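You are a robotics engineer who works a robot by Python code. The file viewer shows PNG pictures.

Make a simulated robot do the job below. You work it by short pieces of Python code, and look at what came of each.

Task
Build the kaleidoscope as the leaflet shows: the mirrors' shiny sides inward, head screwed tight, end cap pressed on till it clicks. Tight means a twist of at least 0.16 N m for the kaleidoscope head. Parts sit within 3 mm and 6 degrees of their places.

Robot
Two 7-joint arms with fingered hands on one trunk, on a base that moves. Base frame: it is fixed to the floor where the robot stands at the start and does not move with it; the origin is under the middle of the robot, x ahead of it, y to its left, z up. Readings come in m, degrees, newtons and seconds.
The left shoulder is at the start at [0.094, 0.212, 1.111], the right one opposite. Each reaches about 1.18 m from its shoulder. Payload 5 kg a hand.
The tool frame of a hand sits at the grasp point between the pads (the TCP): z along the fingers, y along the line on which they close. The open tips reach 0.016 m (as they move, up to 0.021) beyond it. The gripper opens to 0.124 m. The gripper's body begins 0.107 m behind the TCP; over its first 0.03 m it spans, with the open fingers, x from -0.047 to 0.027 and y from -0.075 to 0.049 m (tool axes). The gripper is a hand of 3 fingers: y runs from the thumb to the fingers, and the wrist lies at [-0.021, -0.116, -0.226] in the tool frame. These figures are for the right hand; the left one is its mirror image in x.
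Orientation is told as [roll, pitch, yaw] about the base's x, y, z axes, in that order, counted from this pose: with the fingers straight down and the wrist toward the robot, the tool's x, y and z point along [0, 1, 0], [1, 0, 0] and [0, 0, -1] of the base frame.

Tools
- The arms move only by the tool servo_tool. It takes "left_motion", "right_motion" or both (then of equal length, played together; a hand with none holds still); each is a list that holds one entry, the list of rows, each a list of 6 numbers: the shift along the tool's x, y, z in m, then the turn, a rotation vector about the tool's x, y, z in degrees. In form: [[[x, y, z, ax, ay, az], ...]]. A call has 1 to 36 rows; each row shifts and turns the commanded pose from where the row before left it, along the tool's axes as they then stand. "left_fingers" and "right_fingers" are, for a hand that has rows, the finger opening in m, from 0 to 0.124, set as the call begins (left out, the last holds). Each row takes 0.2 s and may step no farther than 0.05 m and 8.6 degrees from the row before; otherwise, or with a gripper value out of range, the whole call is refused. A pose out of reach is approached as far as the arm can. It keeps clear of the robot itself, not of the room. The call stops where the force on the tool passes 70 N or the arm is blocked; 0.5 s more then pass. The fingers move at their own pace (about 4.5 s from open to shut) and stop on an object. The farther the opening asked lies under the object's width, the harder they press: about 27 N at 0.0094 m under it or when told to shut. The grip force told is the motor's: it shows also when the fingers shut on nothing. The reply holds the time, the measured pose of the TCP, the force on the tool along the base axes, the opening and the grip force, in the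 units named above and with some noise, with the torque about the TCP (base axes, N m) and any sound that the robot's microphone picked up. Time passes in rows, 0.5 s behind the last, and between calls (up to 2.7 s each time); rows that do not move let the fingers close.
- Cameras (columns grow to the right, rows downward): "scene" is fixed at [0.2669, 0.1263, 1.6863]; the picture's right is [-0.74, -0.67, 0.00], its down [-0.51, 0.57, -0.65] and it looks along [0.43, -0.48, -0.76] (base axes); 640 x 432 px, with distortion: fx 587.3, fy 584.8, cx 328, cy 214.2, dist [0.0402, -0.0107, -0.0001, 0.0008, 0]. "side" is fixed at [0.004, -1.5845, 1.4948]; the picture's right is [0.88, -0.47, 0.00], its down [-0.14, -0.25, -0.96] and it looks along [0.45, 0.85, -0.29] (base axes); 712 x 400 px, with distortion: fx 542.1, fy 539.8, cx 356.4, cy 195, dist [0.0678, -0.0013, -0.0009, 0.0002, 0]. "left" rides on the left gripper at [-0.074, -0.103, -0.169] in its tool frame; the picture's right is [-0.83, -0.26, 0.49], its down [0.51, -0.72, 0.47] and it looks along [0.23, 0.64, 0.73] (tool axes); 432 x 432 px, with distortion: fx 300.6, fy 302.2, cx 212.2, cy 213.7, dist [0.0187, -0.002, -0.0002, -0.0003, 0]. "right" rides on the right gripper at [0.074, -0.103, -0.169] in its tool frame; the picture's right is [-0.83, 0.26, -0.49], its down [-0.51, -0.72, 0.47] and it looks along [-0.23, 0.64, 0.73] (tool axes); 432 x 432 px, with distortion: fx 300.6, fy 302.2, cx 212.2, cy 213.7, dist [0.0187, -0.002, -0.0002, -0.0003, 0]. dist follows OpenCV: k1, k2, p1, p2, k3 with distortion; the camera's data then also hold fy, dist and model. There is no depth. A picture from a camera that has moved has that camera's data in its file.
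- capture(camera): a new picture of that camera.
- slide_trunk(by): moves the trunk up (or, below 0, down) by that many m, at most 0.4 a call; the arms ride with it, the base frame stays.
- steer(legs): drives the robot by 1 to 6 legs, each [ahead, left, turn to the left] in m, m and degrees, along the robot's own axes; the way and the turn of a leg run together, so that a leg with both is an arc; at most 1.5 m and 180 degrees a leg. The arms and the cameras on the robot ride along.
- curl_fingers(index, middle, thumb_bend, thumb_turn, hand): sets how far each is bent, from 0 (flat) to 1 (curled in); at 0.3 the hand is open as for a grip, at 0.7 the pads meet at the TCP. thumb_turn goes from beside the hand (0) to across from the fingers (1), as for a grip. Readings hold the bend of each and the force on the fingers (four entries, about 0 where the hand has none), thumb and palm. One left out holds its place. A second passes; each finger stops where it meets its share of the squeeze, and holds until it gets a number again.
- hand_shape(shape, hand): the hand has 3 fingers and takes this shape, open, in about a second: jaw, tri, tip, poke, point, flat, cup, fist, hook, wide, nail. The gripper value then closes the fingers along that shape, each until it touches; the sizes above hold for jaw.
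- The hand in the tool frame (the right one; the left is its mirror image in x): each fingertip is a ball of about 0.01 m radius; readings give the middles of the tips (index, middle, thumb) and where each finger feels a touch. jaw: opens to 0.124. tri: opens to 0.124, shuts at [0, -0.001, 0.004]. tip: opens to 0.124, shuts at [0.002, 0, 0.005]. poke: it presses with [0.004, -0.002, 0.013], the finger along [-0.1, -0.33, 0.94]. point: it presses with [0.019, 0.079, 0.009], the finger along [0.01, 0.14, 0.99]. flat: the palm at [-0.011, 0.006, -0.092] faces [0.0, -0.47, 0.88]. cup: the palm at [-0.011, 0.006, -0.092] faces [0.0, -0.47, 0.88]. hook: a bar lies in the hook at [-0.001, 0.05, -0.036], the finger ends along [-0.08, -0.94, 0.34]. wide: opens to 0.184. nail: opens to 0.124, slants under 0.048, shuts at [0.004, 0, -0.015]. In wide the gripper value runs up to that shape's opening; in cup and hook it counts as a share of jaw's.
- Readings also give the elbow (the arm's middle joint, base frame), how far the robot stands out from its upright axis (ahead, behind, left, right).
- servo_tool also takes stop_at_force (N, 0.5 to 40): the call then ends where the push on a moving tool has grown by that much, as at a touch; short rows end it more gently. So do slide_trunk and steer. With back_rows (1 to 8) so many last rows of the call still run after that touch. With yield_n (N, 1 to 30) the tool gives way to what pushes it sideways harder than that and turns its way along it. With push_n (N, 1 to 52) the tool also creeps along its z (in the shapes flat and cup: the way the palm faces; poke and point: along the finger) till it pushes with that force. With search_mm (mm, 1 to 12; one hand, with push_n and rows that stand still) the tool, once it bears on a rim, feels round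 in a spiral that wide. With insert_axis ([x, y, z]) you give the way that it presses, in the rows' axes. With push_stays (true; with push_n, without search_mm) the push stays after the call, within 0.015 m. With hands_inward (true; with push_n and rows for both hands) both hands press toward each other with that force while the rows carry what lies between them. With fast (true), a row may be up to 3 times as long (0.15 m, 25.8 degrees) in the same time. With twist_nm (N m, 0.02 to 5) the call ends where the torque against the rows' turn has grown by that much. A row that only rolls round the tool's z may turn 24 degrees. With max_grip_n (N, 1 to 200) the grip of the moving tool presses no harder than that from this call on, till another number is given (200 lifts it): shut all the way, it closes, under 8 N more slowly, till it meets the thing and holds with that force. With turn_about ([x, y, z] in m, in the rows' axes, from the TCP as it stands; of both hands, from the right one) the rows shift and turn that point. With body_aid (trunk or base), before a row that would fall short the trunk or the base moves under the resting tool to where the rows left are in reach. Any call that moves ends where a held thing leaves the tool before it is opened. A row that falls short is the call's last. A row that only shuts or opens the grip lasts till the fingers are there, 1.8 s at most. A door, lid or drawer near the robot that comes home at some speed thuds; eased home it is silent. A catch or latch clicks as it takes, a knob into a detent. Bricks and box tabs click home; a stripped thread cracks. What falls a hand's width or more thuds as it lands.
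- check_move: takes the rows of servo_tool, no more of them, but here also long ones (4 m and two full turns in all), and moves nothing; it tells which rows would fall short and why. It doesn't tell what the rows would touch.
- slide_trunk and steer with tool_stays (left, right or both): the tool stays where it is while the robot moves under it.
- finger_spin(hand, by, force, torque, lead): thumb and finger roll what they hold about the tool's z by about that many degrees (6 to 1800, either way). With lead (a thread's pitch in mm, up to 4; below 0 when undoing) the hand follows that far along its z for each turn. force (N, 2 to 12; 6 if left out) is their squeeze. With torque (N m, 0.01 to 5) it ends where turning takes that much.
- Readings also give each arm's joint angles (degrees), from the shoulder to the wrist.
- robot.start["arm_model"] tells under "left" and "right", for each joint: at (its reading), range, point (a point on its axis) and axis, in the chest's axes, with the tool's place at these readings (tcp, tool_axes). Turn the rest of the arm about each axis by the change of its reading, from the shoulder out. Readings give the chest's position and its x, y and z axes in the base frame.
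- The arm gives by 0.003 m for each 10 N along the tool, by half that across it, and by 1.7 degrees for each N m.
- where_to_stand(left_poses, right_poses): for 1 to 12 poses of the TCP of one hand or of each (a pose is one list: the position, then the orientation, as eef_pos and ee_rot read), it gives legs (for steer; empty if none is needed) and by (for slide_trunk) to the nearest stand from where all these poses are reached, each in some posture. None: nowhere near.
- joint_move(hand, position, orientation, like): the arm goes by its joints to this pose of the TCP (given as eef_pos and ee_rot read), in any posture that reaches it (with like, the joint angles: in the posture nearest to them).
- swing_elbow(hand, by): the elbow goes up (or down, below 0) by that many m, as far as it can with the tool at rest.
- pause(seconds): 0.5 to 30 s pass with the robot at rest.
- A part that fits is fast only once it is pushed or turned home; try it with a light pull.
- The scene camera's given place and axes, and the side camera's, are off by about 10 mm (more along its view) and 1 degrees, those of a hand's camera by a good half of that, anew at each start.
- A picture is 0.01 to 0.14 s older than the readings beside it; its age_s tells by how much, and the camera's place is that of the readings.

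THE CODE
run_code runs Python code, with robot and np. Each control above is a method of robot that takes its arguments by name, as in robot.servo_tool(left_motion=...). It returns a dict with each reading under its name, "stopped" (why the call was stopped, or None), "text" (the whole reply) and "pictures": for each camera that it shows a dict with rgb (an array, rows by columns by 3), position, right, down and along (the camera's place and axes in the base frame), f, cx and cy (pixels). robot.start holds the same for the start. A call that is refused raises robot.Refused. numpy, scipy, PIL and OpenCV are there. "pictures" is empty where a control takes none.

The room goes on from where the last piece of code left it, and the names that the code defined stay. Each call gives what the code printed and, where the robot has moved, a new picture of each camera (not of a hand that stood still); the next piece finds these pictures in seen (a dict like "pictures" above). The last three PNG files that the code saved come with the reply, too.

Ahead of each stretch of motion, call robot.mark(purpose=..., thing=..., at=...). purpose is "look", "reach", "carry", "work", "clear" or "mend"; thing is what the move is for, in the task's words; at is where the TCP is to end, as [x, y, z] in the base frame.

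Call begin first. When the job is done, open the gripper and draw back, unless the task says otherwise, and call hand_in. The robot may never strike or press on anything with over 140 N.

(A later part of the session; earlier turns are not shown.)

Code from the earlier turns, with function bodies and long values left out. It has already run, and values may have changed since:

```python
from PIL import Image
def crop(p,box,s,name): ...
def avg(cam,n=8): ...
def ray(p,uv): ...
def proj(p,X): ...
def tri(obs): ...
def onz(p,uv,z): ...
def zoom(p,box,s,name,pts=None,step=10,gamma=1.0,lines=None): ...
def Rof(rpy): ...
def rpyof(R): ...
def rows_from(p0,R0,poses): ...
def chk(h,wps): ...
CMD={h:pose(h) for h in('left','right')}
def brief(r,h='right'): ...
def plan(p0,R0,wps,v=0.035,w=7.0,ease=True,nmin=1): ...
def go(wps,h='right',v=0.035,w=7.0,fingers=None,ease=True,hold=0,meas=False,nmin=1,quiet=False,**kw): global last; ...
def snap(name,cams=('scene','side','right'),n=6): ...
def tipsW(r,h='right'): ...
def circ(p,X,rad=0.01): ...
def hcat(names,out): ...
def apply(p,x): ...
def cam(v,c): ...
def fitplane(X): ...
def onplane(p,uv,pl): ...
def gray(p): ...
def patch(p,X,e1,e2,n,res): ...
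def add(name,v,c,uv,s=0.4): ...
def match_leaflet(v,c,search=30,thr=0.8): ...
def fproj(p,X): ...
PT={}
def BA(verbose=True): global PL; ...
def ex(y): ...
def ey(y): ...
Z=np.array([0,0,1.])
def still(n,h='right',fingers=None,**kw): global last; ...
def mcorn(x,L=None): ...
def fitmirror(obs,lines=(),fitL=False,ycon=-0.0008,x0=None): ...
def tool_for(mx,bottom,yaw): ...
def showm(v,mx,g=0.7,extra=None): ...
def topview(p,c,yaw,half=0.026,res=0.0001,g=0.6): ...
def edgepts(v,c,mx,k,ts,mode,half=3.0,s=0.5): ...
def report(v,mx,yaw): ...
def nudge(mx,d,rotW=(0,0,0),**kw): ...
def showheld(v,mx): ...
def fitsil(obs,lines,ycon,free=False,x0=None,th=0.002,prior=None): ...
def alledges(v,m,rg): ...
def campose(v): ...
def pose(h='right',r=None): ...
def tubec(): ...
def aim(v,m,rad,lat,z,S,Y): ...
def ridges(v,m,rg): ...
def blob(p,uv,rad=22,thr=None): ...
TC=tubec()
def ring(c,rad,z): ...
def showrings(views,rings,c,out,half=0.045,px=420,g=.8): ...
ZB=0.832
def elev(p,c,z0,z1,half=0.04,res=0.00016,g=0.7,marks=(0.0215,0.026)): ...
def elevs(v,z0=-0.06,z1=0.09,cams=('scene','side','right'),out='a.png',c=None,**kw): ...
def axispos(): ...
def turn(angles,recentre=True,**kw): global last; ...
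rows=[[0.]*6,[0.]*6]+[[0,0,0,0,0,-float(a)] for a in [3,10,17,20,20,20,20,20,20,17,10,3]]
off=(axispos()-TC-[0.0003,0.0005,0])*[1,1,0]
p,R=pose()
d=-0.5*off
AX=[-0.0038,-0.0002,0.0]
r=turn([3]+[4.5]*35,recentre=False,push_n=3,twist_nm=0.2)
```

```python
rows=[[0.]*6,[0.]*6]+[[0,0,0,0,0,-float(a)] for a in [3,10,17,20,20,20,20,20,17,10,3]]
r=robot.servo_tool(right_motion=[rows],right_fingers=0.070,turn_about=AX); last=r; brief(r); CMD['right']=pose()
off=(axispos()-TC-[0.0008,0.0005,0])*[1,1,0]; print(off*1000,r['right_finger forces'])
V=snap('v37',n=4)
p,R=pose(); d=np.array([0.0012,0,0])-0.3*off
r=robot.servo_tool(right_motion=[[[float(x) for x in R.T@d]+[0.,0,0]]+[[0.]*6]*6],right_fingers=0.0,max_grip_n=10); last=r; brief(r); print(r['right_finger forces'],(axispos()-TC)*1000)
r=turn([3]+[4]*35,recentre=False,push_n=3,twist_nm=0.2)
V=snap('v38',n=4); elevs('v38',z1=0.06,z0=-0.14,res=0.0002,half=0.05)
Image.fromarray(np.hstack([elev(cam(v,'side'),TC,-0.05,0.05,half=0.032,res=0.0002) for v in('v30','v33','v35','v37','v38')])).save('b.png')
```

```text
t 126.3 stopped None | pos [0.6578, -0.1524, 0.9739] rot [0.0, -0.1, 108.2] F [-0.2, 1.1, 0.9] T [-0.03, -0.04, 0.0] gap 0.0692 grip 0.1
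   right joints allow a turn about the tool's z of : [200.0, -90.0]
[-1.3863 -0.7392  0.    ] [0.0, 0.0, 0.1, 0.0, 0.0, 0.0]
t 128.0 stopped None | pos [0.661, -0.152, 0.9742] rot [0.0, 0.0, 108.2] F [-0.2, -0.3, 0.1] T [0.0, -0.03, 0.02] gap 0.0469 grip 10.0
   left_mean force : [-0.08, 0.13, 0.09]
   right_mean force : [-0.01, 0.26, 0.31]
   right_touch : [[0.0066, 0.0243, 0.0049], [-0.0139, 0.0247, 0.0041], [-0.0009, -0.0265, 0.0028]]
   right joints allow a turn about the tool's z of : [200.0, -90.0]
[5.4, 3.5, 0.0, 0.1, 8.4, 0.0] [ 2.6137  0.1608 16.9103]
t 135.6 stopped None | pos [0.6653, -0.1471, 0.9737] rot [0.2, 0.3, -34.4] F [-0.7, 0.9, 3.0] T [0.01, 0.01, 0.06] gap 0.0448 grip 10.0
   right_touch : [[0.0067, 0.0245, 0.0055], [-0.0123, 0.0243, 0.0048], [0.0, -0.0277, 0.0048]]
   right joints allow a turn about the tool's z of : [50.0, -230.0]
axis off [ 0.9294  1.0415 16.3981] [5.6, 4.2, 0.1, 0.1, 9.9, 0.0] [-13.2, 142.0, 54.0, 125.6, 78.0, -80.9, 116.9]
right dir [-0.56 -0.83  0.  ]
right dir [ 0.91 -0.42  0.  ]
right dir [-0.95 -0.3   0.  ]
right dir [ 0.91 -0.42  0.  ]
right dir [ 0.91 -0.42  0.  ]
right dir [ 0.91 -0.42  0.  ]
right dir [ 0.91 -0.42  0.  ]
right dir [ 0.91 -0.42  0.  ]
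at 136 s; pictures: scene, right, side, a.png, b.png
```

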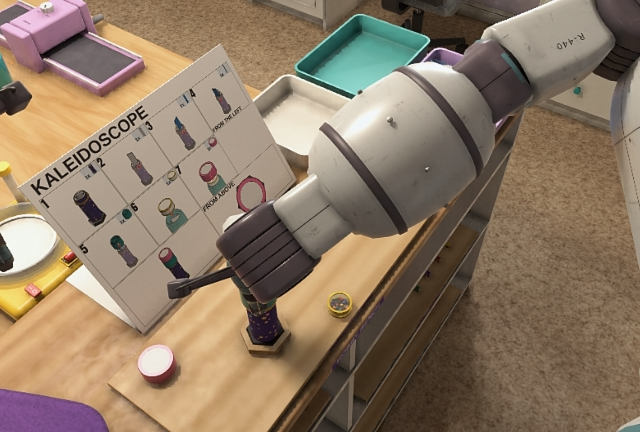

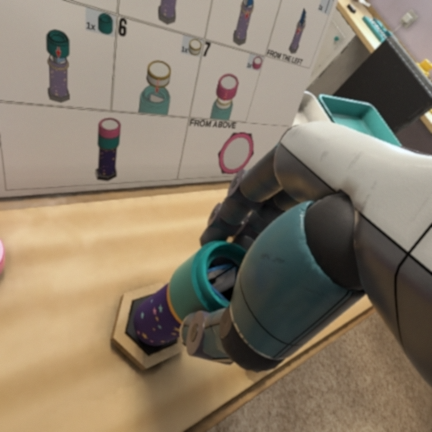

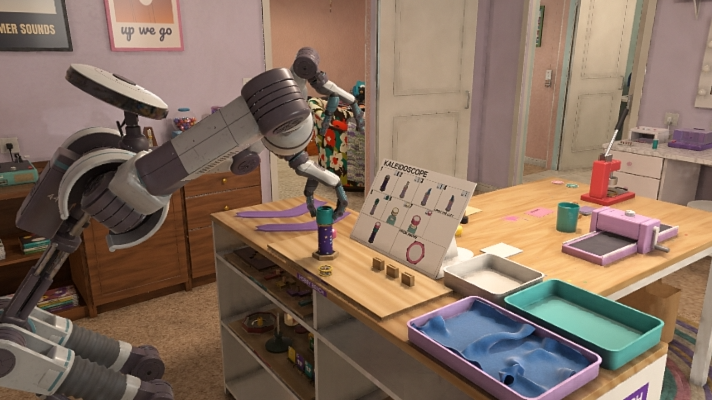

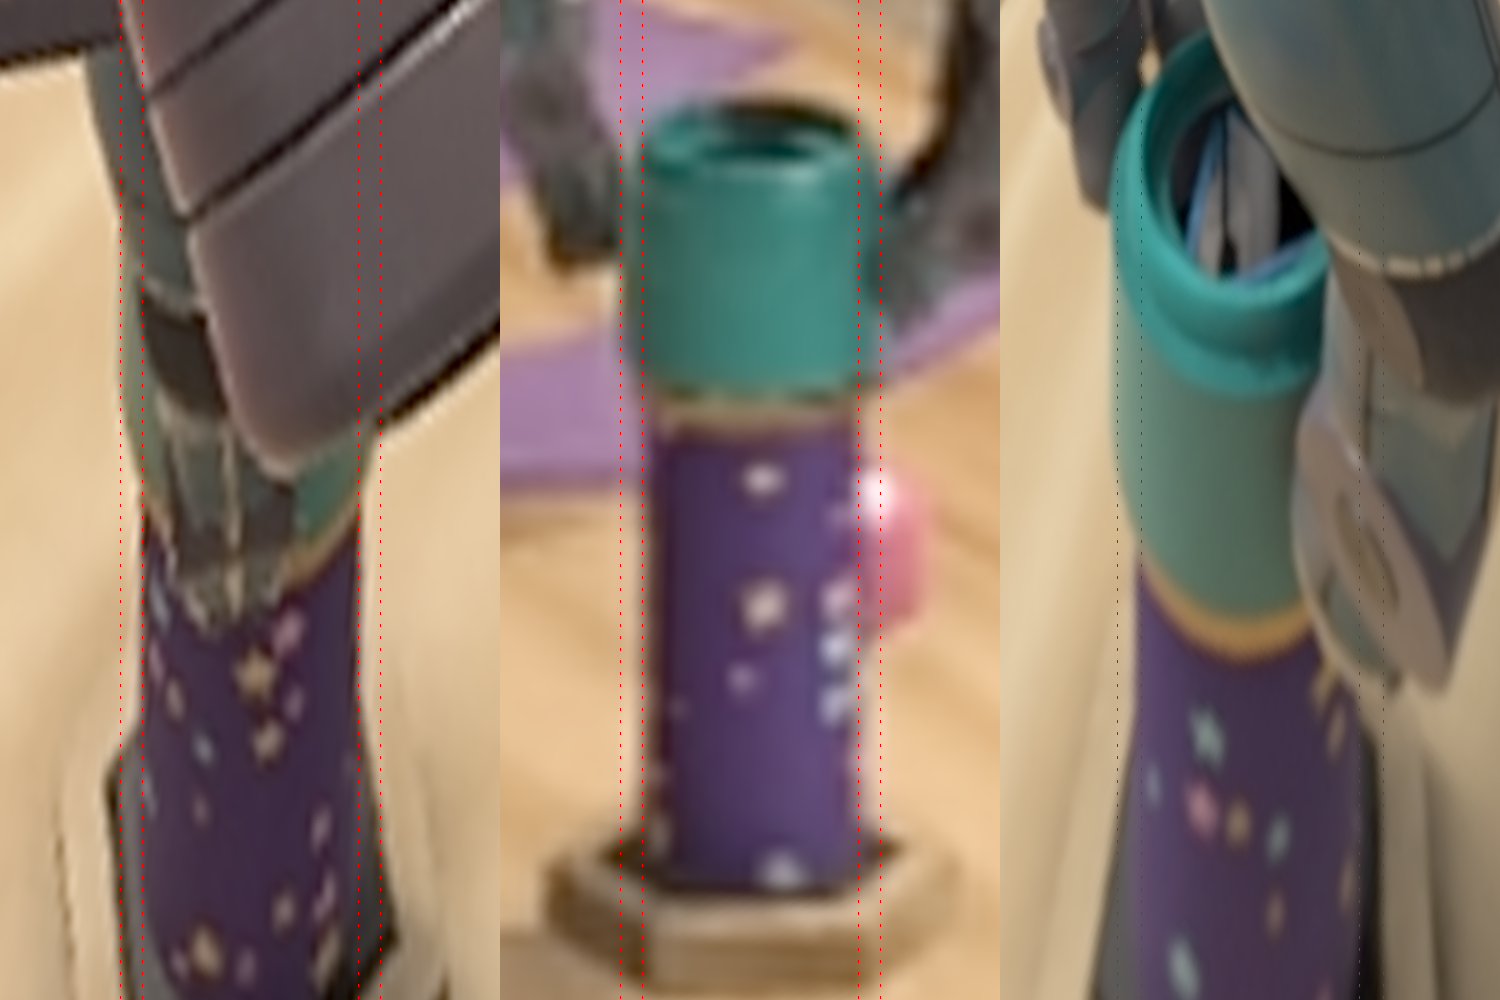

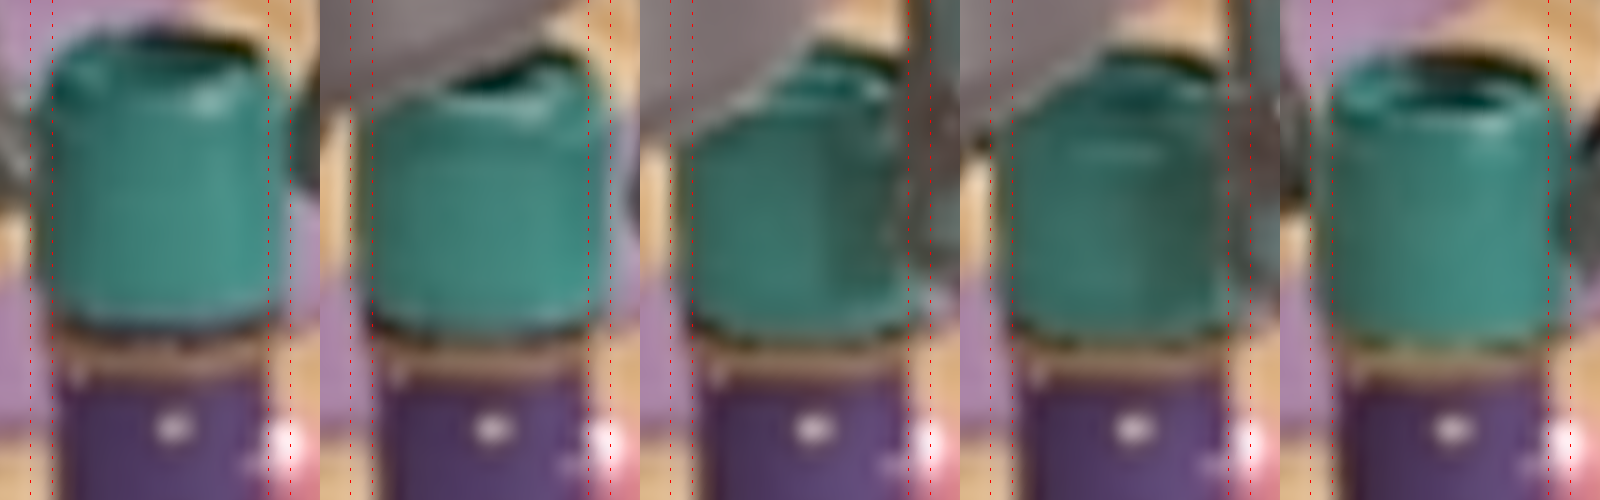

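```python
r=turn([3]*13,recentre=False,push_n=3,twist_nm=0.19)
print(r['text'][-600:])
```

```text
t 138.6 stopped None | pos [0.6676, -0.1494, 0.9722] rot [-0.2, 0.2, -73.6] F [0.8, 1.2, 3.0] T [0.04, -0.01, 0.02] gap 0.0452 grip 9.2
   right_touch : [[0.0071, 0.0236, 0.0053], [-0.0129, 0.0246, 0.0047], [-0.0002, -0.0262, 0.0043]]
   right joints allow a turn about the tool's z of : [10.0, -270.0]
axis off [ 1.8395  0.8828 14.9243] [5.7, 3.5, 0.0, 0.0, 9.9, 0.0] [-22.1, 147.8, 62.2, 115.4, 92.4, -102.5, 147.3]
0298, 0.0044], [-0.0147, 0.0321, 0.0052], [0.0009, -0.035, 0.0036]]
right_touch: [[0.0071, 0.0236, 0.0053], [-0.0129, 0.0246, 0.0047], [-0.0002, -0.0262, 0.0043]]
right_joint angles: [-22.1, 147.8, 62.2, 115.4, 92.4, -102.5, 147.3]
right_elbow: [0.4572, -0.4419, 1.3251]
right joints allow a turn about the tool's z of: [10.0, -270.0]
trunk travel left (down, up): [-0.301, 0.263]
robot x, y, heading: [-0.0003, -0.0022, -0.0]
stands out: [0.938, 0.294, 0.432, 0.528]
chest position: [0.0769, 0.0002, 1.1222]
chest axes: [[0.8199, -0.0001, -0.5725], [-0.0001, 1.0, -0.0002], [0.5725, 0.0002, 0.8199]]
at 139 s; pictures: scene, right, side
```

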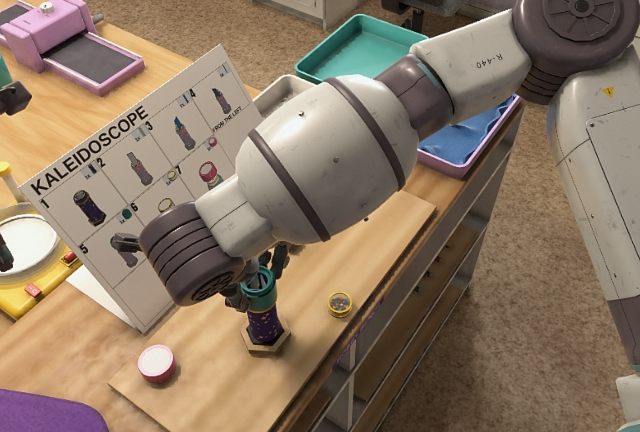

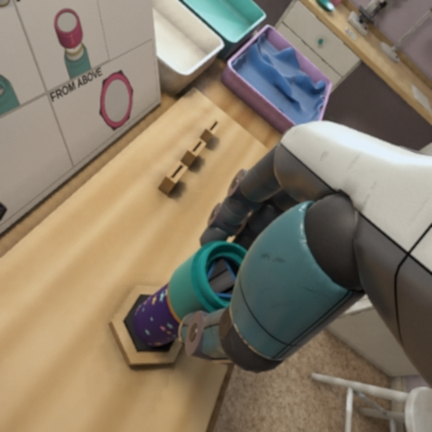

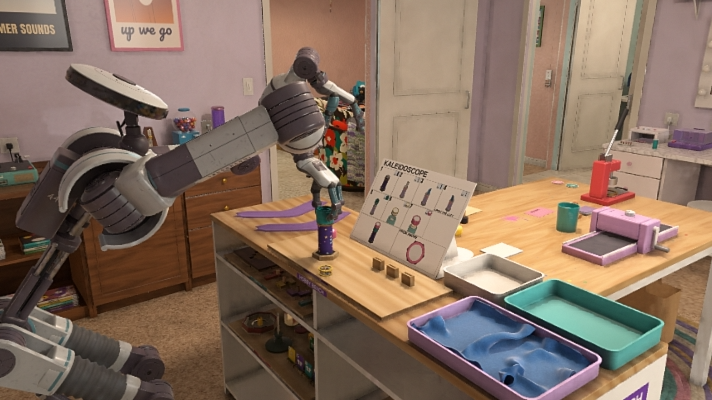

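```python
rows=[[0.]*6,[0.]*6]+[[0,0,-0.0002,0,0,-float(a)] for a in [3,10,17,20,20,20,20,20,20,17,10,3]]
rows=[[0.]*6,[0.]*6,[0,0,-0.003,0,0,-3.]]+[[0,0,0,0,0,-float(a)] for a in [10,17,20,20,20,20,20,20,17,10,3]]
r=robot.servo_tool(right_motion=[rows],right_fingers=0.070,turn_about=AX); last=r; brief(r); CMD['right']=pose()
off=(axispos()-TC-[0.0008,0.0005,0])*[1,1,0]; print(off*1000,r['right_finger forces'])
V=snap('v39',n=4)
p,R=pose(); d=-0.3*off
r=robot.servo_tool(right_motion=[[[float(x) for x in R.T@d]+[0.,0,0]]+[[0.]*6]*6],right_fingers=0.0,max_grip_n=10); last=r; brief(r); print(r['right_finger forces'],(axispos()-TC)*1000)
r=turn([3]+[4]*35,recentre=False,push_n=3,twist_nm=0.2)
V=snap('v40',n=4); elevs('v40',z1=0.06,z0=-0.14,res=0.0002,half=0.05)
Image.fromarray(np.hstack([elev(cam(v,'side'),TC,-0.05,0.05,half=0.032,res=0.0002) for v in('v35','v37','v38','v39','v40')])).save('b.png')
```

```text
t 143.1 stopped None | pos [0.6612, -0.1521, 0.9744] rot [-0.2, -0.3, 106.6] F [0.4, 0.3, -0.8] T [0.0, -0.01, -0.01] gap 0.07 grip 0.0
   right joints allow a turn about the tool's z of : [190.0, -90.0]
[ 2.0401 -0.5422  0.    ] [0.1, 0.1, 0.0, 0.0, 0.0, 0.0]
t 145.8 stopped None | pos [0.6599, -0.1513, 0.9749] rot [0.1, -0.2, 106.5] F [-0.7, 0.7, -0.7] T [0.02, -0.01, 0.0] gap 0.0466 grip 9.6
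   left_mean force : [0.06, -0.02, -0.22]
   right_mean force : [0.04, 0.7, -0.1]
   right_touch : [[0.007, 0.0239, 0.0058], [-0.0125, 0.0246, 0.0046], [-0.0016, -0.0275, 0.0033]]
   right joints allow a turn about the tool's z of : [190.0, -90.0]
[5.8, 3.3, 0.0, 0.0, 8.5, 0.0] [ 1.5416  0.7514 17.603 ]
t 153.5 stopped None | pos [0.6651, -0.1476, 0.9735] rot [0.3, 0.1, -36.5] F [0.3, 0.7, 0.9] T [0.02, 0.0, 0.03] gap 0.0464 grip 10.1
   right_touch : [[0.0071, 0.024, 0.0054], [-0.0126, 0.0249, 0.0047], [-0.0008, -0.0272, 0.003]]
   right joints allow a turn about the tool's z of : [50.0, -230.0]
axis off [ 0.6202  0.6283 16.1908] [5.8, 3.0, 0.1, 0.0, 8.9, 0.0] [-16.5, 140.8, 57.9, 125.3, 77.2, -85.2, 118.2]
right dir [-0.56 -0.83  0.  ]
right dir [ 0.91 -0.42  0.  ]
right dir [-0.96 -0.27  0.  ]
right dir [ 0.91 -0.42  0.  ]
right dir [ 0.91 -0.42  0.  ]
right dir [ 0.91 -0.42  0.  ]
right dir [ 0.91 -0.42  0.  ]
right dir [ 0.91 -0.42  0.  ]
at 154 s; pictures: scene, right, side, a.png, b.png
```

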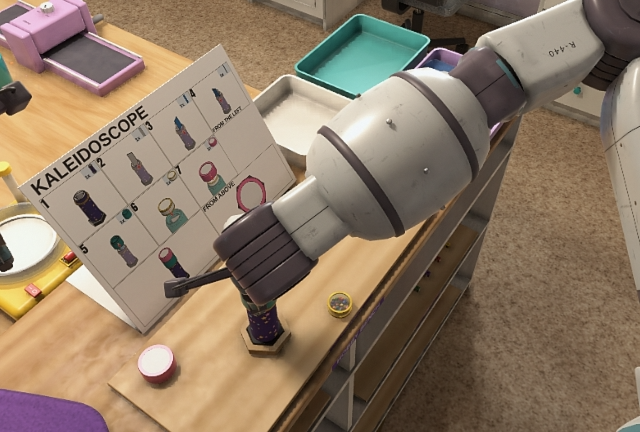

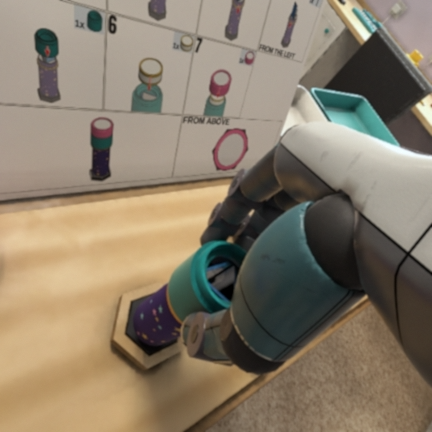

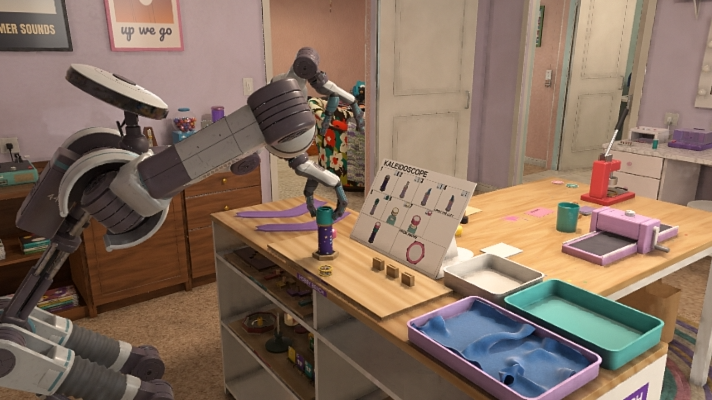

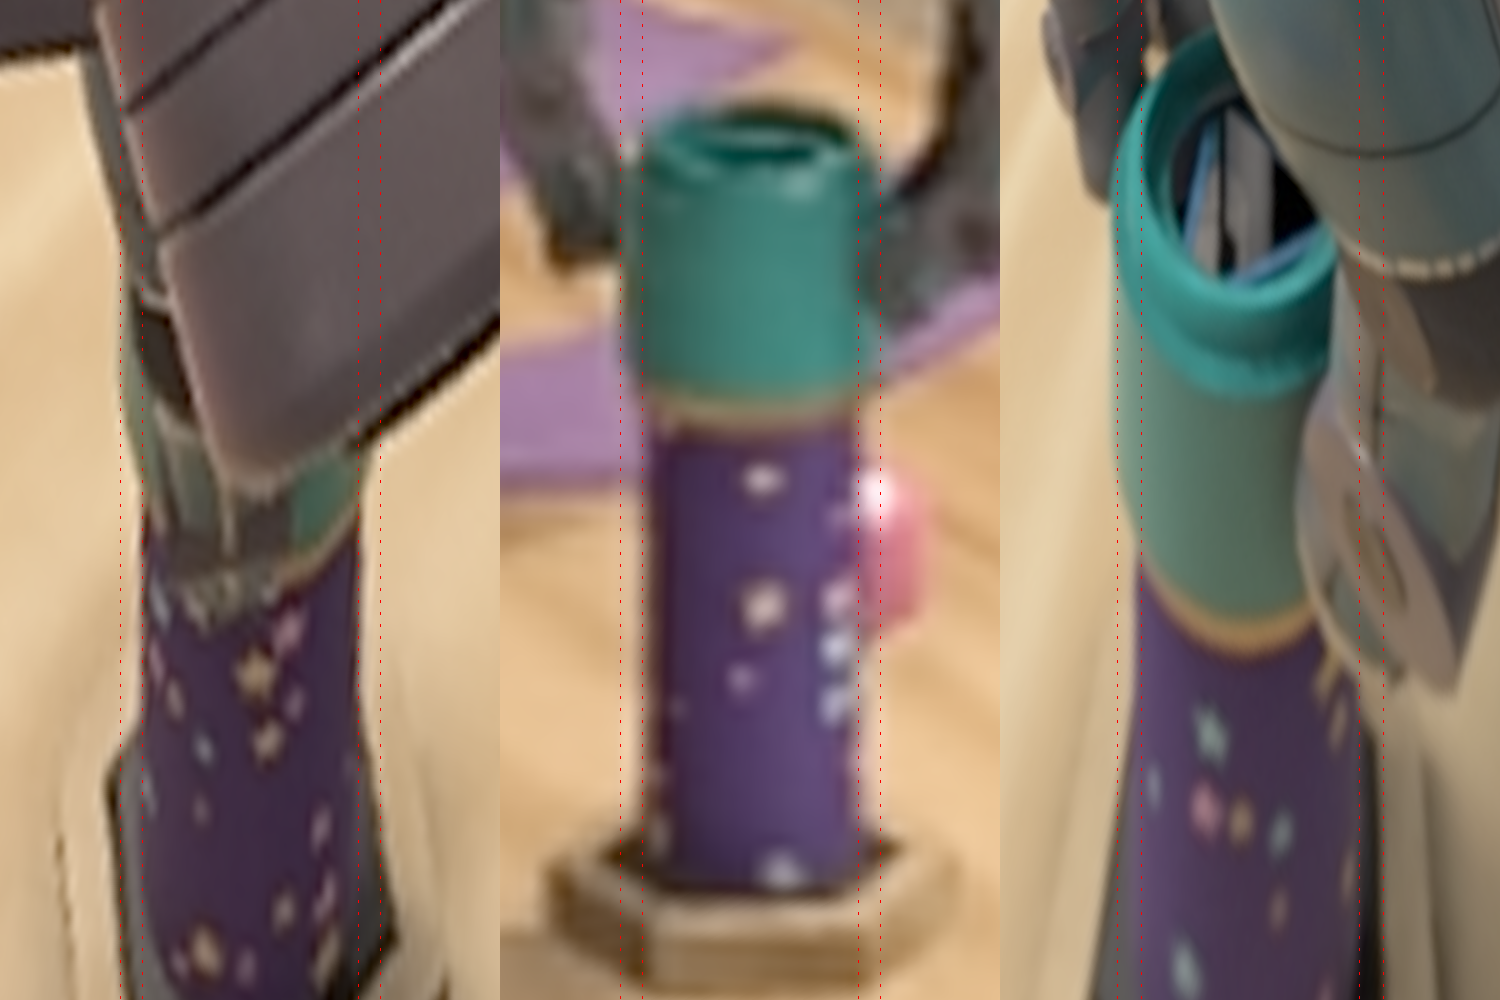

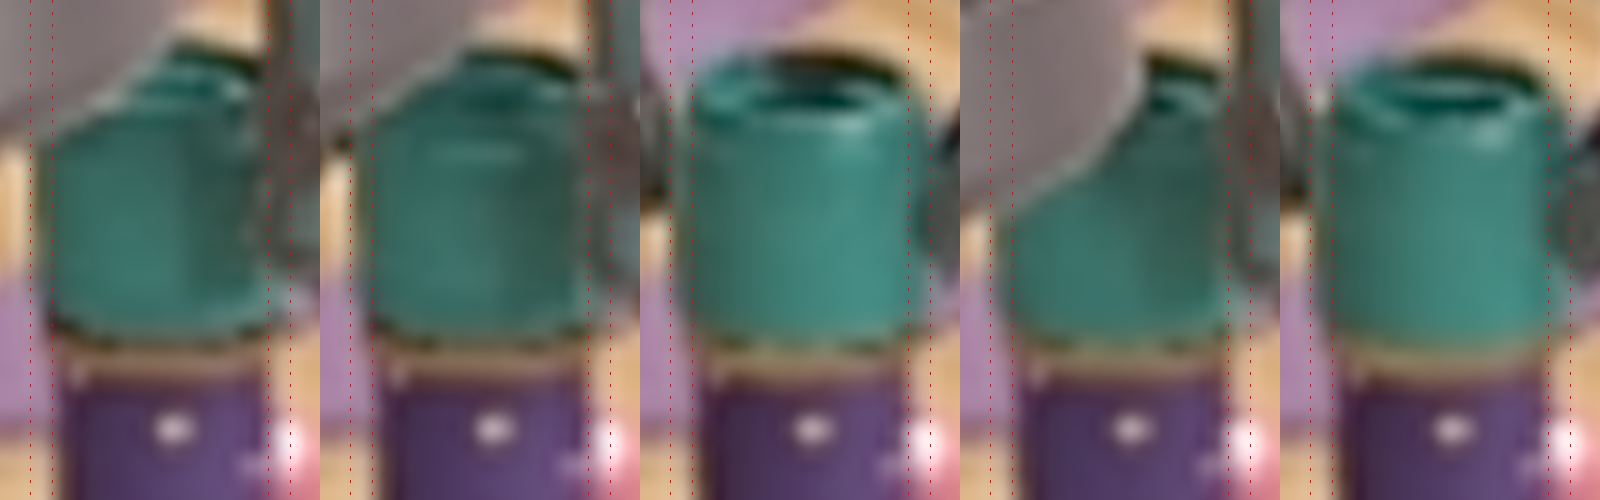

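```python
r=turn([3]*12,recentre=False,push_n=3,twist_nm=0.2)
```

```text
t 156.3 stopped None | pos [0.6679, -0.1503, 0.973] rot [0.2, 0.1, -72.5] F [-0.3, 1.6, 2.6] T [0.02, 0.05, 0.05] gap 0.0464 grip 10.3
   right_touch : [[0.007, 0.0238, 0.0049], [-0.0129, 0.0248, 0.0041], [-0.0008, -0.027, 0.0031]]
   right joints allow a turn about the tool's z of : [10.0, -270.0]
axis off [ 2.1571 -0.088  15.6974] [5.5, 2.9, 0.0, 0.0, 9.5, 0.0] [-21.5, 147.8, 61.6, 115.9, 91.9, -101.7, 146.7]
at 156 s; pictures: scene, right, side
```

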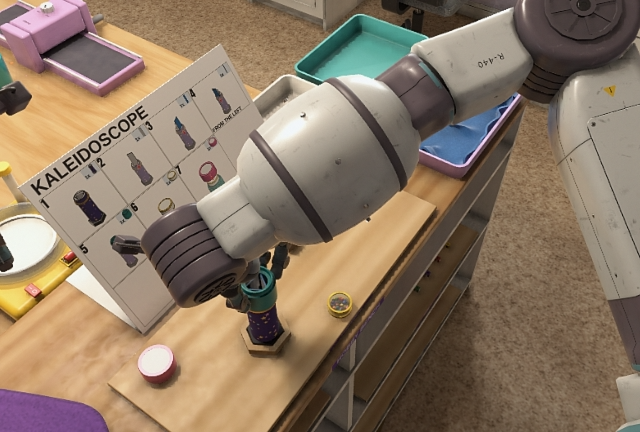

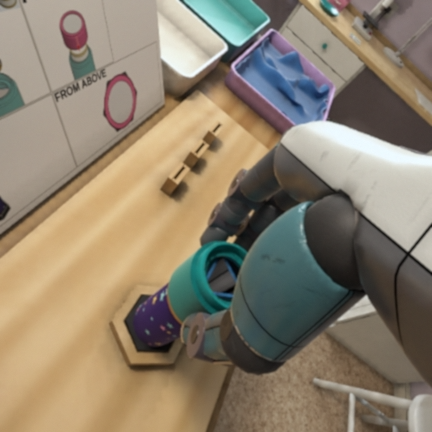

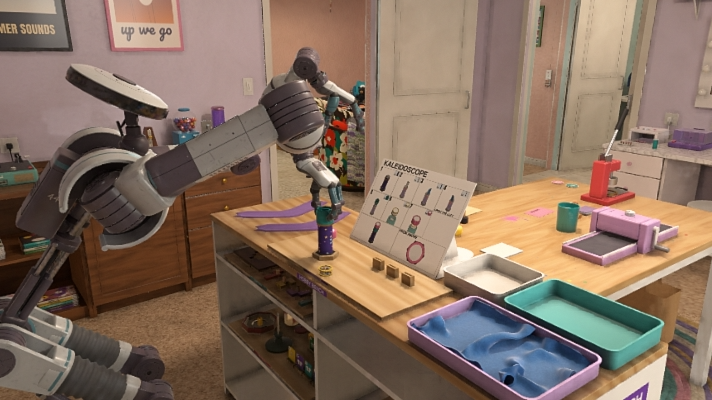

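```python
rows=[[0.]*6,[0.]*6,[0,0,-0.001,0,0,-3.]]+[[0,0,0,0,0,-float(a)] for a in [10,17,20,20,20,20,20,20,17,10,3]]
r=robot.servo_tool(right_motion=[rows],right_fingers=0.070,turn_about=AX); last=r; brief(r); CMD['right']=pose()
off=(axispos()-TC-[0.0008,0.0005,0])*[1,1,0]; print(off*1000,r['right_finger forces'])
V=snap('v41',n=4)
p,R=pose(); d=-0.3*off
r=robot.servo_tool(right_motion=[[[float(x) for x in R.T@d]+[0.,0,0]]+[[0.]*6]*5],right_fingers=0.0,max_grip_n=10); last=r; brief(r); print(r['right_finger forces'],(axispos()-TC)*1000)
if r['right_finger forces'][4]<6: r=still(1)
r=turn([3]+[4]*35,recentre=False,push_n=3,twist_nm=0.2)
V=snap('v42',n=4); elevs('v42',z1=0.06,z0=-0.14,res=0.0002,half=0.05)
Image.fromarray(np.hstack([elev(cam(v,'side'),TC,-0.05,0.05,half=0.032,res=0.0002) for v in('v38','v39','v40','v41','v42')])).save('b.png')
```

```text
t 160.9 stopped None | pos [0.659, -0.1519, 0.9737] rot [0.0, -0.3, 107.6] F [0.0, -0.5, 0.6] T [-0.01, -0.02, 0.01] gap 0.0679 grip 0.1
   right joints allow a turn about the tool's z of : [200.0, -90.0]
[-0.1761 -0.2777  0.    ] [0.0, 0.0, 0.0, 0.0, 0.0, 0.0]
t 163.5 stopped None | pos [0.6592, -0.152, 0.9727] rot [0.1, -0.2, 107.5] F [-0.4, 0.9, 1.1] T [-0.02, -0.03, -0.03] gap 0.0469 grip 10.4
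   left_mean force : [0.32, 0.14, 0.08]
   right_mean force : [-0.37, 0.44, 0.69]
   right_touch : [[0.0068, 0.0246, 0.005], [-0.0142, 0.0251, 0.0045], [-0.0007, -0.027, 0.0039]]
   right joints allow a turn about the tool's z of : [200.0, -90.0]
[6.2, 3.5, 0.0, 0.1, 9.0, 0.0] [ 0.8256  0.1159 15.403 ]
t 171.7 stopped stopped in row 36 (right hand): the torque grew by the amount asked; the commanded pose is now the measured one | pos [0.6658, -0.1473, 0.9716] rot [0.5, 0.4, -31.3] F [-0.1, 1.9, -0.3] T [0.04, 0.01, 0.14] gap 0.0459 grip 9.8
   right_touch : [[0.0078, 0.0224, 0.0049], [-0.0128, 0.0254, 0.0048], [-0.0009, -0.0265, 0.003]]
   right joints allow a turn about the tool's z of : [50.0, -230.0]
   stopped in row 36 (right hand) : the torque grew by the amount asked; the commanded pose is now the measured one
axis off [ 1.5961  0.7211 14.2785] [6.8, 2.9, 0.1, 0.0, 9.0, 0.0] [-15.1, 139.7, 56.9, 126.3, 76.1, -81.8, 113.8]
right dir [-0.56 -0.83  0.  ]
right dir [ 0.91 -0.42  0.  ]
right dir [-0.93 -0.37  0.  ]
right dir [ 0.91 -0.42  0.  ]
right dir [ 0.91 -0.42  0.  ]
right dir [ 0.91 -0.42  0.  ]
right dir [ 0.91 -0.42  0.  ]
right dir [ 0.91 -0.42  0.  ]
at 172 s; pictures: scene, right, side, a.png, b.png
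```

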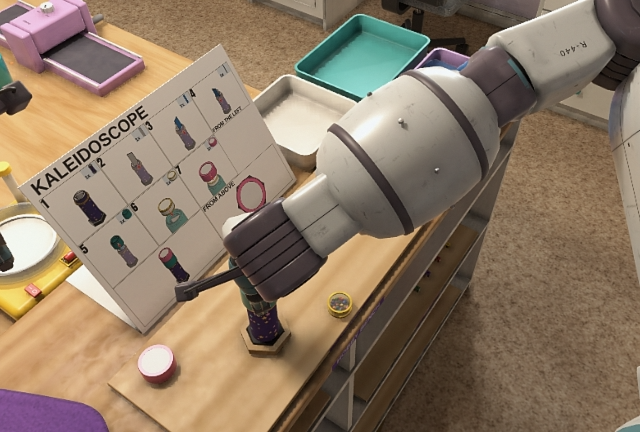

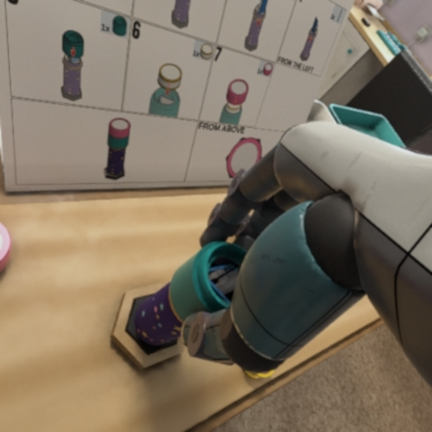

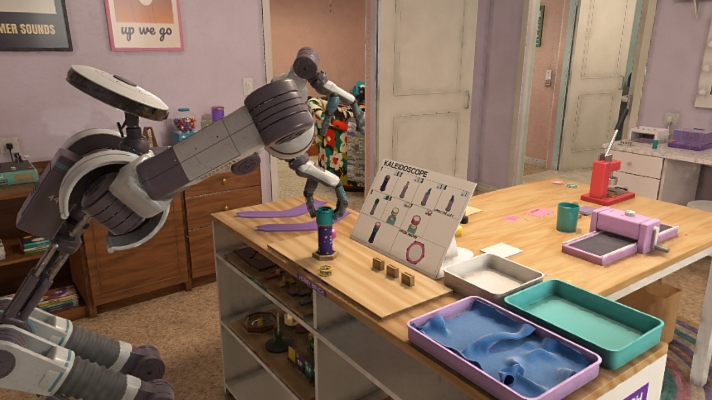

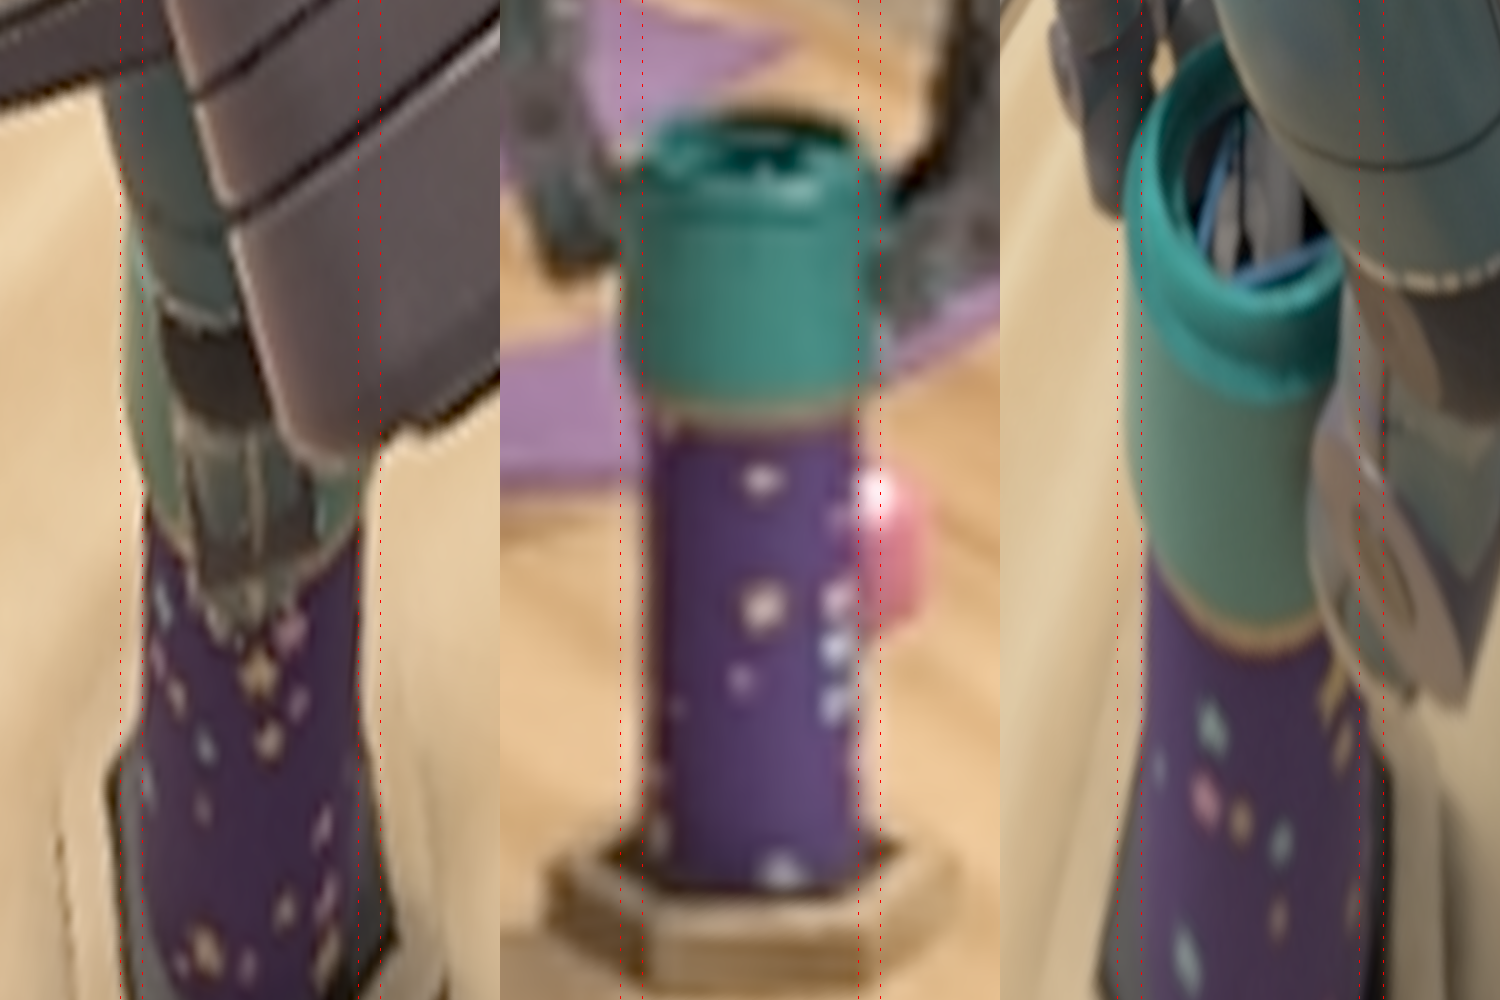

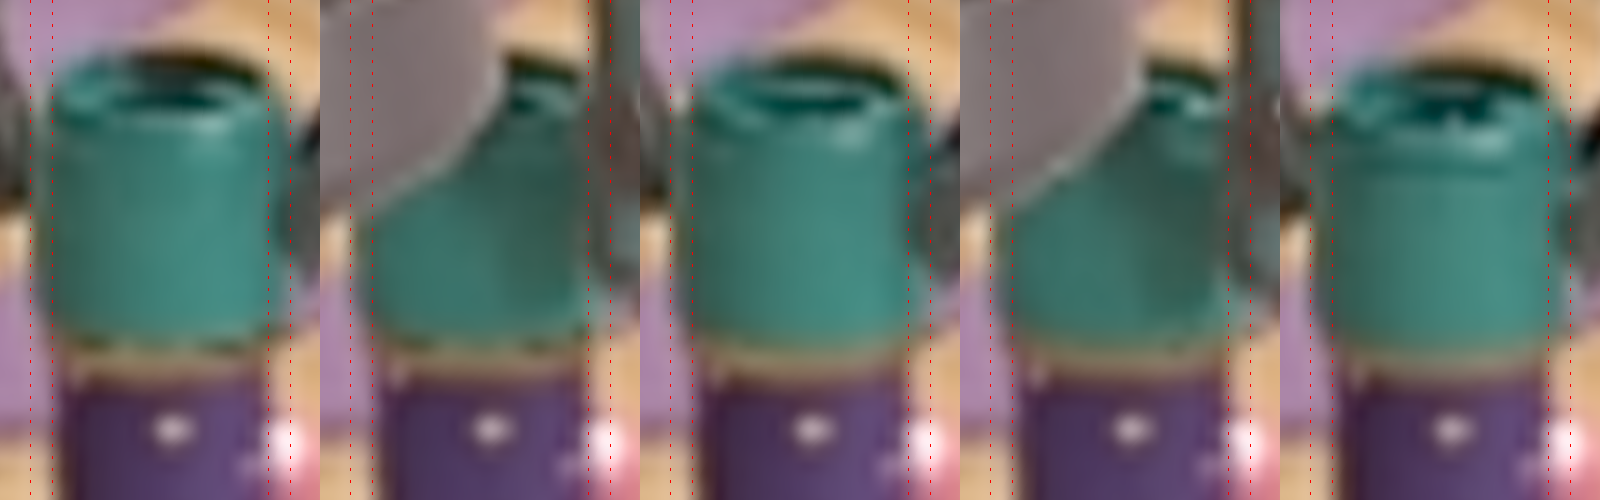

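```python
for i in range(4):
    r=turn([0.8,0.8],recentre=False,twist_nm=0.15)
    if r['right_ft_torque'][2]>=0.235 or r['stopped']: break
```

```text
t 172.5 stopped None | pos [0.6662, -0.1472, 0.9717] rot [0.4, 0.4, -32.4] F [0.3, 0.2, 0.3] T [0.01, 0.04, 0.19] gap 0.0457 grip 9.9
   right_touch : [[0.0065, 0.0235, 0.0048], [-0.0119, 0.0262, 0.0051], [-0.0024, -0.0261, 0.0026]]
   right joints allow a turn about the tool's z of : [50.0, -230.0]
axis off [ 1.9362  0.8628 14.3852] [6.4, 3.3, 0.0, 0.0, 8.7, 0.0] [-15.1, 140.0, 56.9, 126.0, 76.7, -82.2, 114.6]
t 173.3 stopped None | pos [0.6659, -0.1462, 0.972] rot [0.3, 0.2, -34.3] F [0.3, 0.0, 0.6] T [0.05, 0.03, 0.24] gap 0.046 grip 10.0
   right_touch : [[0.0075, 0.0228, 0.005], [-0.0134, 0.0249, 0.0042], [-0.0012, -0.0267, 0.0032]]
   right joints allow a turn about the tool's z of : [50.0, -230.0]
axis off [ 1.5347  1.9375 14.6911] [6.6, 3.2, 0.0, 0.0, 8.8, 0.0] [-16.8, 139.9, 58.7, 125.6, 76.5, -84.7, 116.1]
at 173 s; pictures: scene, right, side
```

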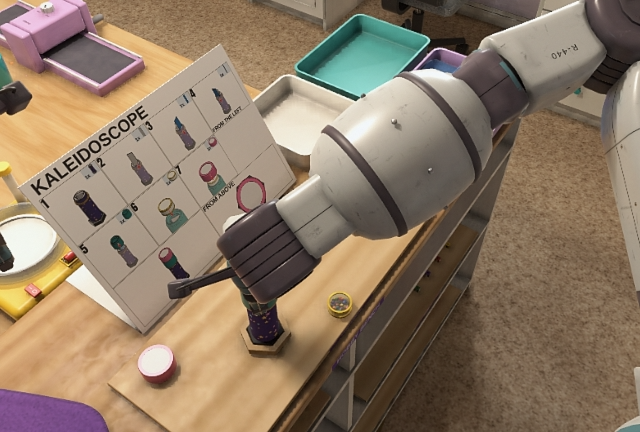

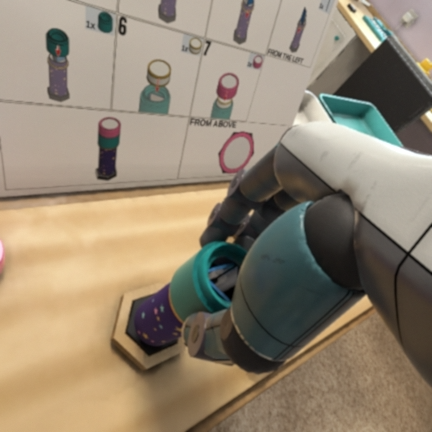

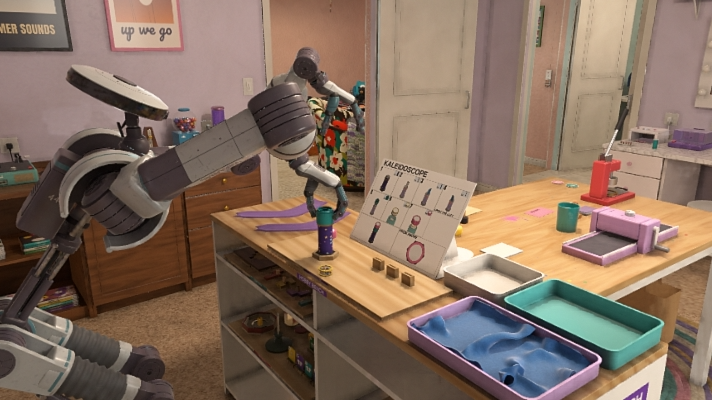

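```python
ce=PT['cell']; cp=PT['cap']
showrings([('v0','scene'),('v0','side'),('v1','right'),('v26','right')],[ring(ce,0.019,ce[2]),ring(ce,0.019,ZB)],ce-0.01*Z,'a.png',px=400,half=0.03)
showrings([('v0','scene'),('v8','right'),('v24','right'),('v30','right')],[ring(cp,0.027,cp[2]),ring(cp,0.027,ZB)],cp-0.01*Z,'b.png',px=400,half=0.042)
hd=np.array([0.7452,-0.243,0.877])
showrings([('v2','right'),('v4','right')],[ring(hd,0.0205,0.877),ring(hd,0.023,0.877),ring(hd,0.0205,0.873),ring(hd,0.015,0.873)],hd,'c.png',px=750,half=0.032)
```

```text
at 173 s; pictures: a.png, b.png, c.png
```

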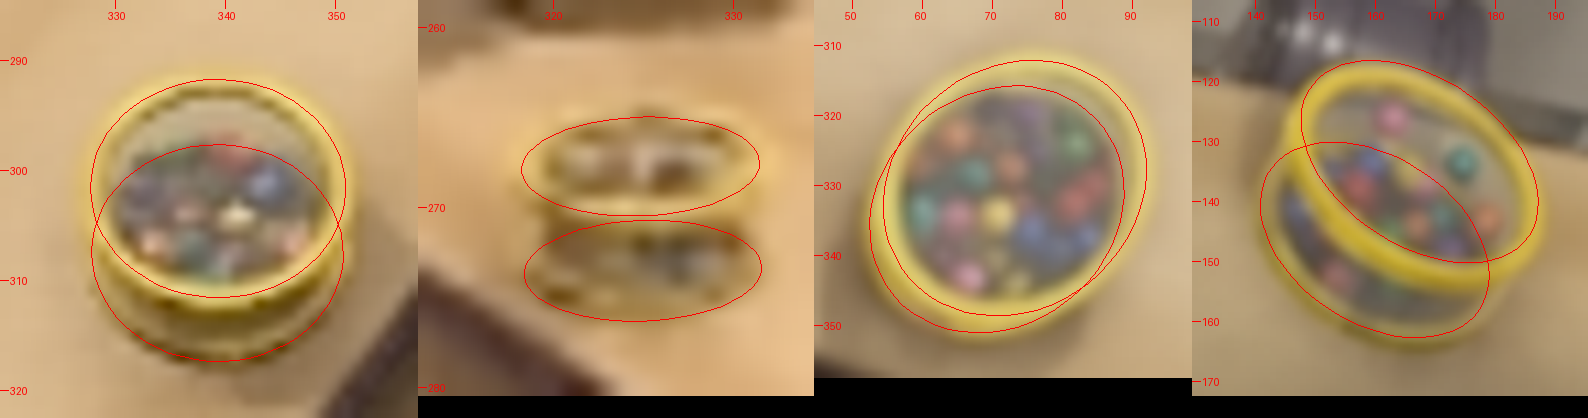

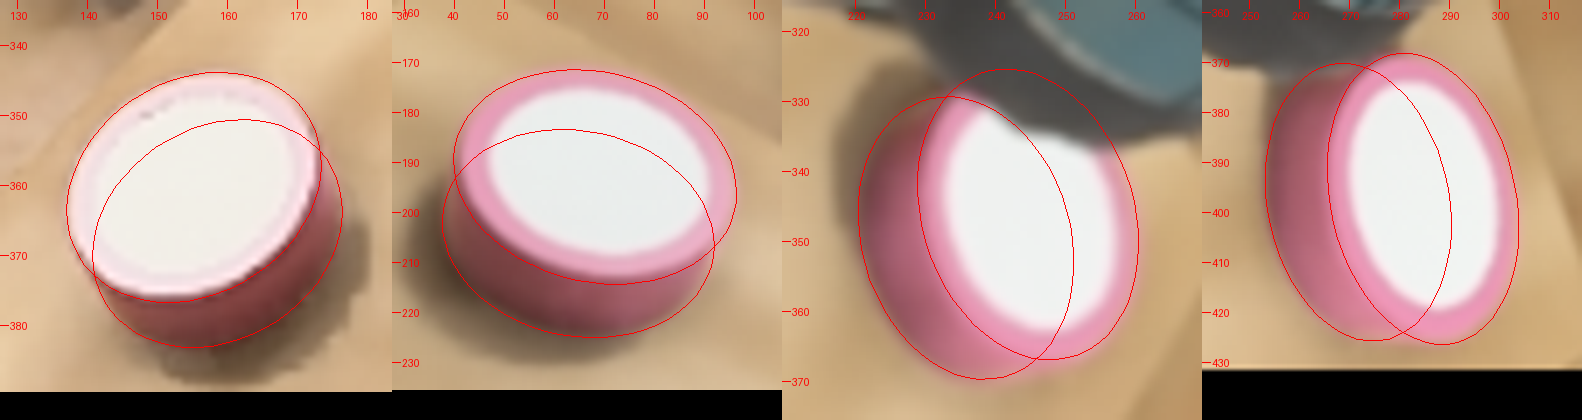

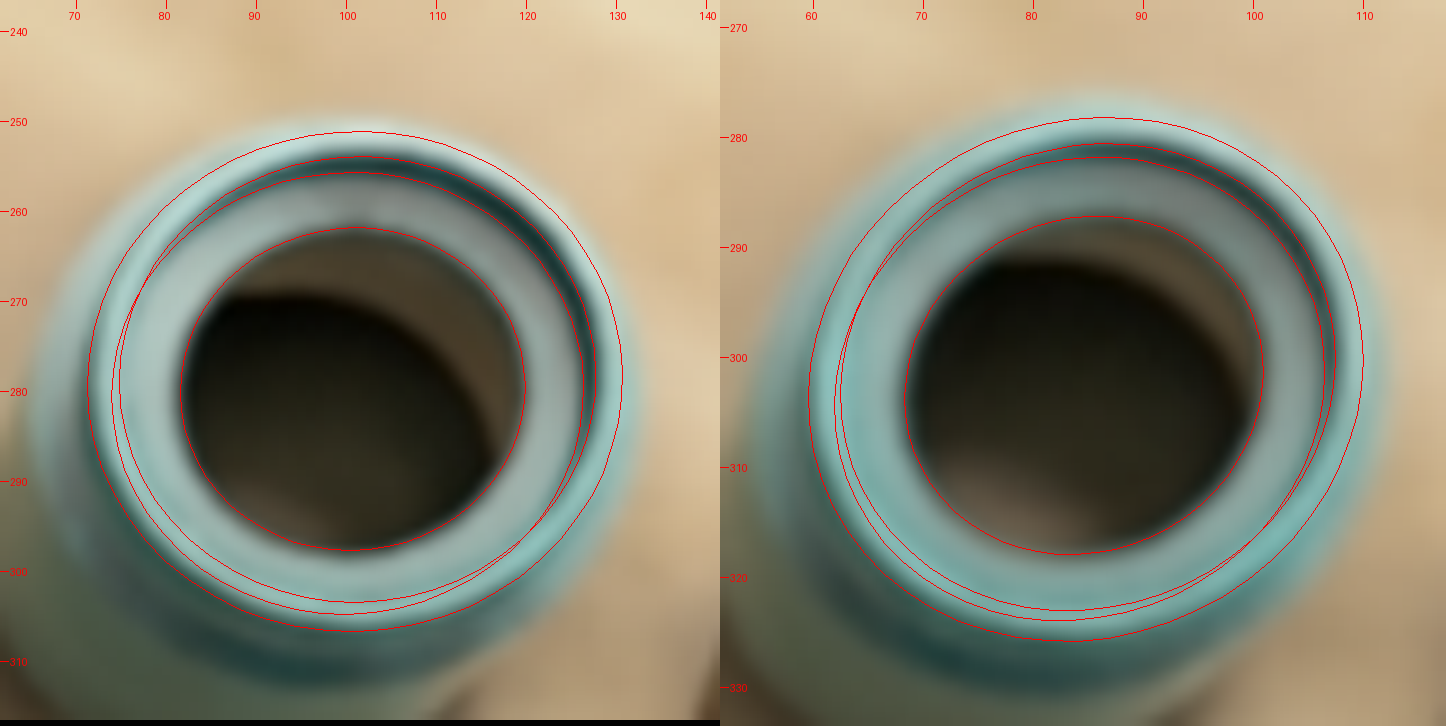

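```python
pc,Rc=pose(); CMD['right']=(pc,Rc)
robot.mark(purpose='clear',thing='kaleidoscope head',at=(pc-0.05*ex(-34)+0.012*Z).tolist())
r=still(2,fingers=0.068)
CY=15
gc=np.array([0.6078,-0.2678,0.8495])+0.0035*ex(CY)+0.001*ey(CY)+[0.001,0.0005,0]
robot.mark(purpose='reach',thing='bead cell',at=gc.tolist())
r=go([(pc-0.05*ex(-34)+0.008*Z,[0,0,-32]),(gc+[0.003,0.008,0.075],[0,0,5]),(gc+0.012*Z,[0,0,CY])],v=0.022,w=7)
r=go([(gc,[0,0,CY])],v=0.004,ease=False,stop_at_force=3,fingers=0.058,hold=1)
print(r['right_fingertips'],r['right_finger forces'])
V=snap('v43')
showrings([('v43','scene'),('v43','side'),('v43','right')],[ring(ce,0.0195,ce[2])],ce,'a.png',px=520,half=0.06)
HT=TC+0.0315*Z
showrings([('v43','scene'),('v43','side')],[ring(HT,0.0205,HT[2]),ring(HT,0.023,HT[2]),ring(HT,0.015,HT[2]-0.004)],HT-0.015*Z,'b.png',px=700,half=0.045)
```

```text
t 174.8 stopped None | pos [0.6659, -0.1465, 0.9719] rot [0.3, 0.3, -34.8] F [-0.8, -1.0, -0.2] T [-0.01, 0.01, 0.0] gap 0.0674 grip 0.0
   left_mean force : [-0.02, 0.02, 0.01]
   right_mean force : [-0.12, 0.27, 0.19]
   right joints allow a turn about the tool's z of : [50.0, -230.0]
[[0.0097, 0.0428, 0.0048], [-0.0164, 0.0442, 0.0049], [0.0001, -0.0452, 0.0028]] [0.1, 0.0, 0.0, 0.0, 0.0, 0.0]
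t 177.9 stopped None | pos [0.6091, -0.2656, 0.8619] rot [0.0, -0.4, 14.7] F [-1.0, -0.3, -0.3] T [0.0, 0.0, -0.03] gap 0.0674 grip 0.0
   right joints allow a turn about the tool's z of : [120.0, -220.0]
t 178.9 stopped None | pos [0.6064, -0.2636, 0.8486] rot [0.1, -0.4, 14.7] F [-1.4, 0.4, -1.0] T [-0.01, -0.01, 0.0] gap 0.0582 grip 0.1
   right joints allow a turn about the tool's z of : [110.0, -220.0]
[[0.0089, 0.038, 0.0049], [-0.0149, 0.039, 0.0048], [0.0002, -0.0408, 0.0042]] [0.0, 0.0, 0.1, 0.0, 0.1, 0.0]
at 179 s; pictures: scene, right, side, a.png, b.png
```

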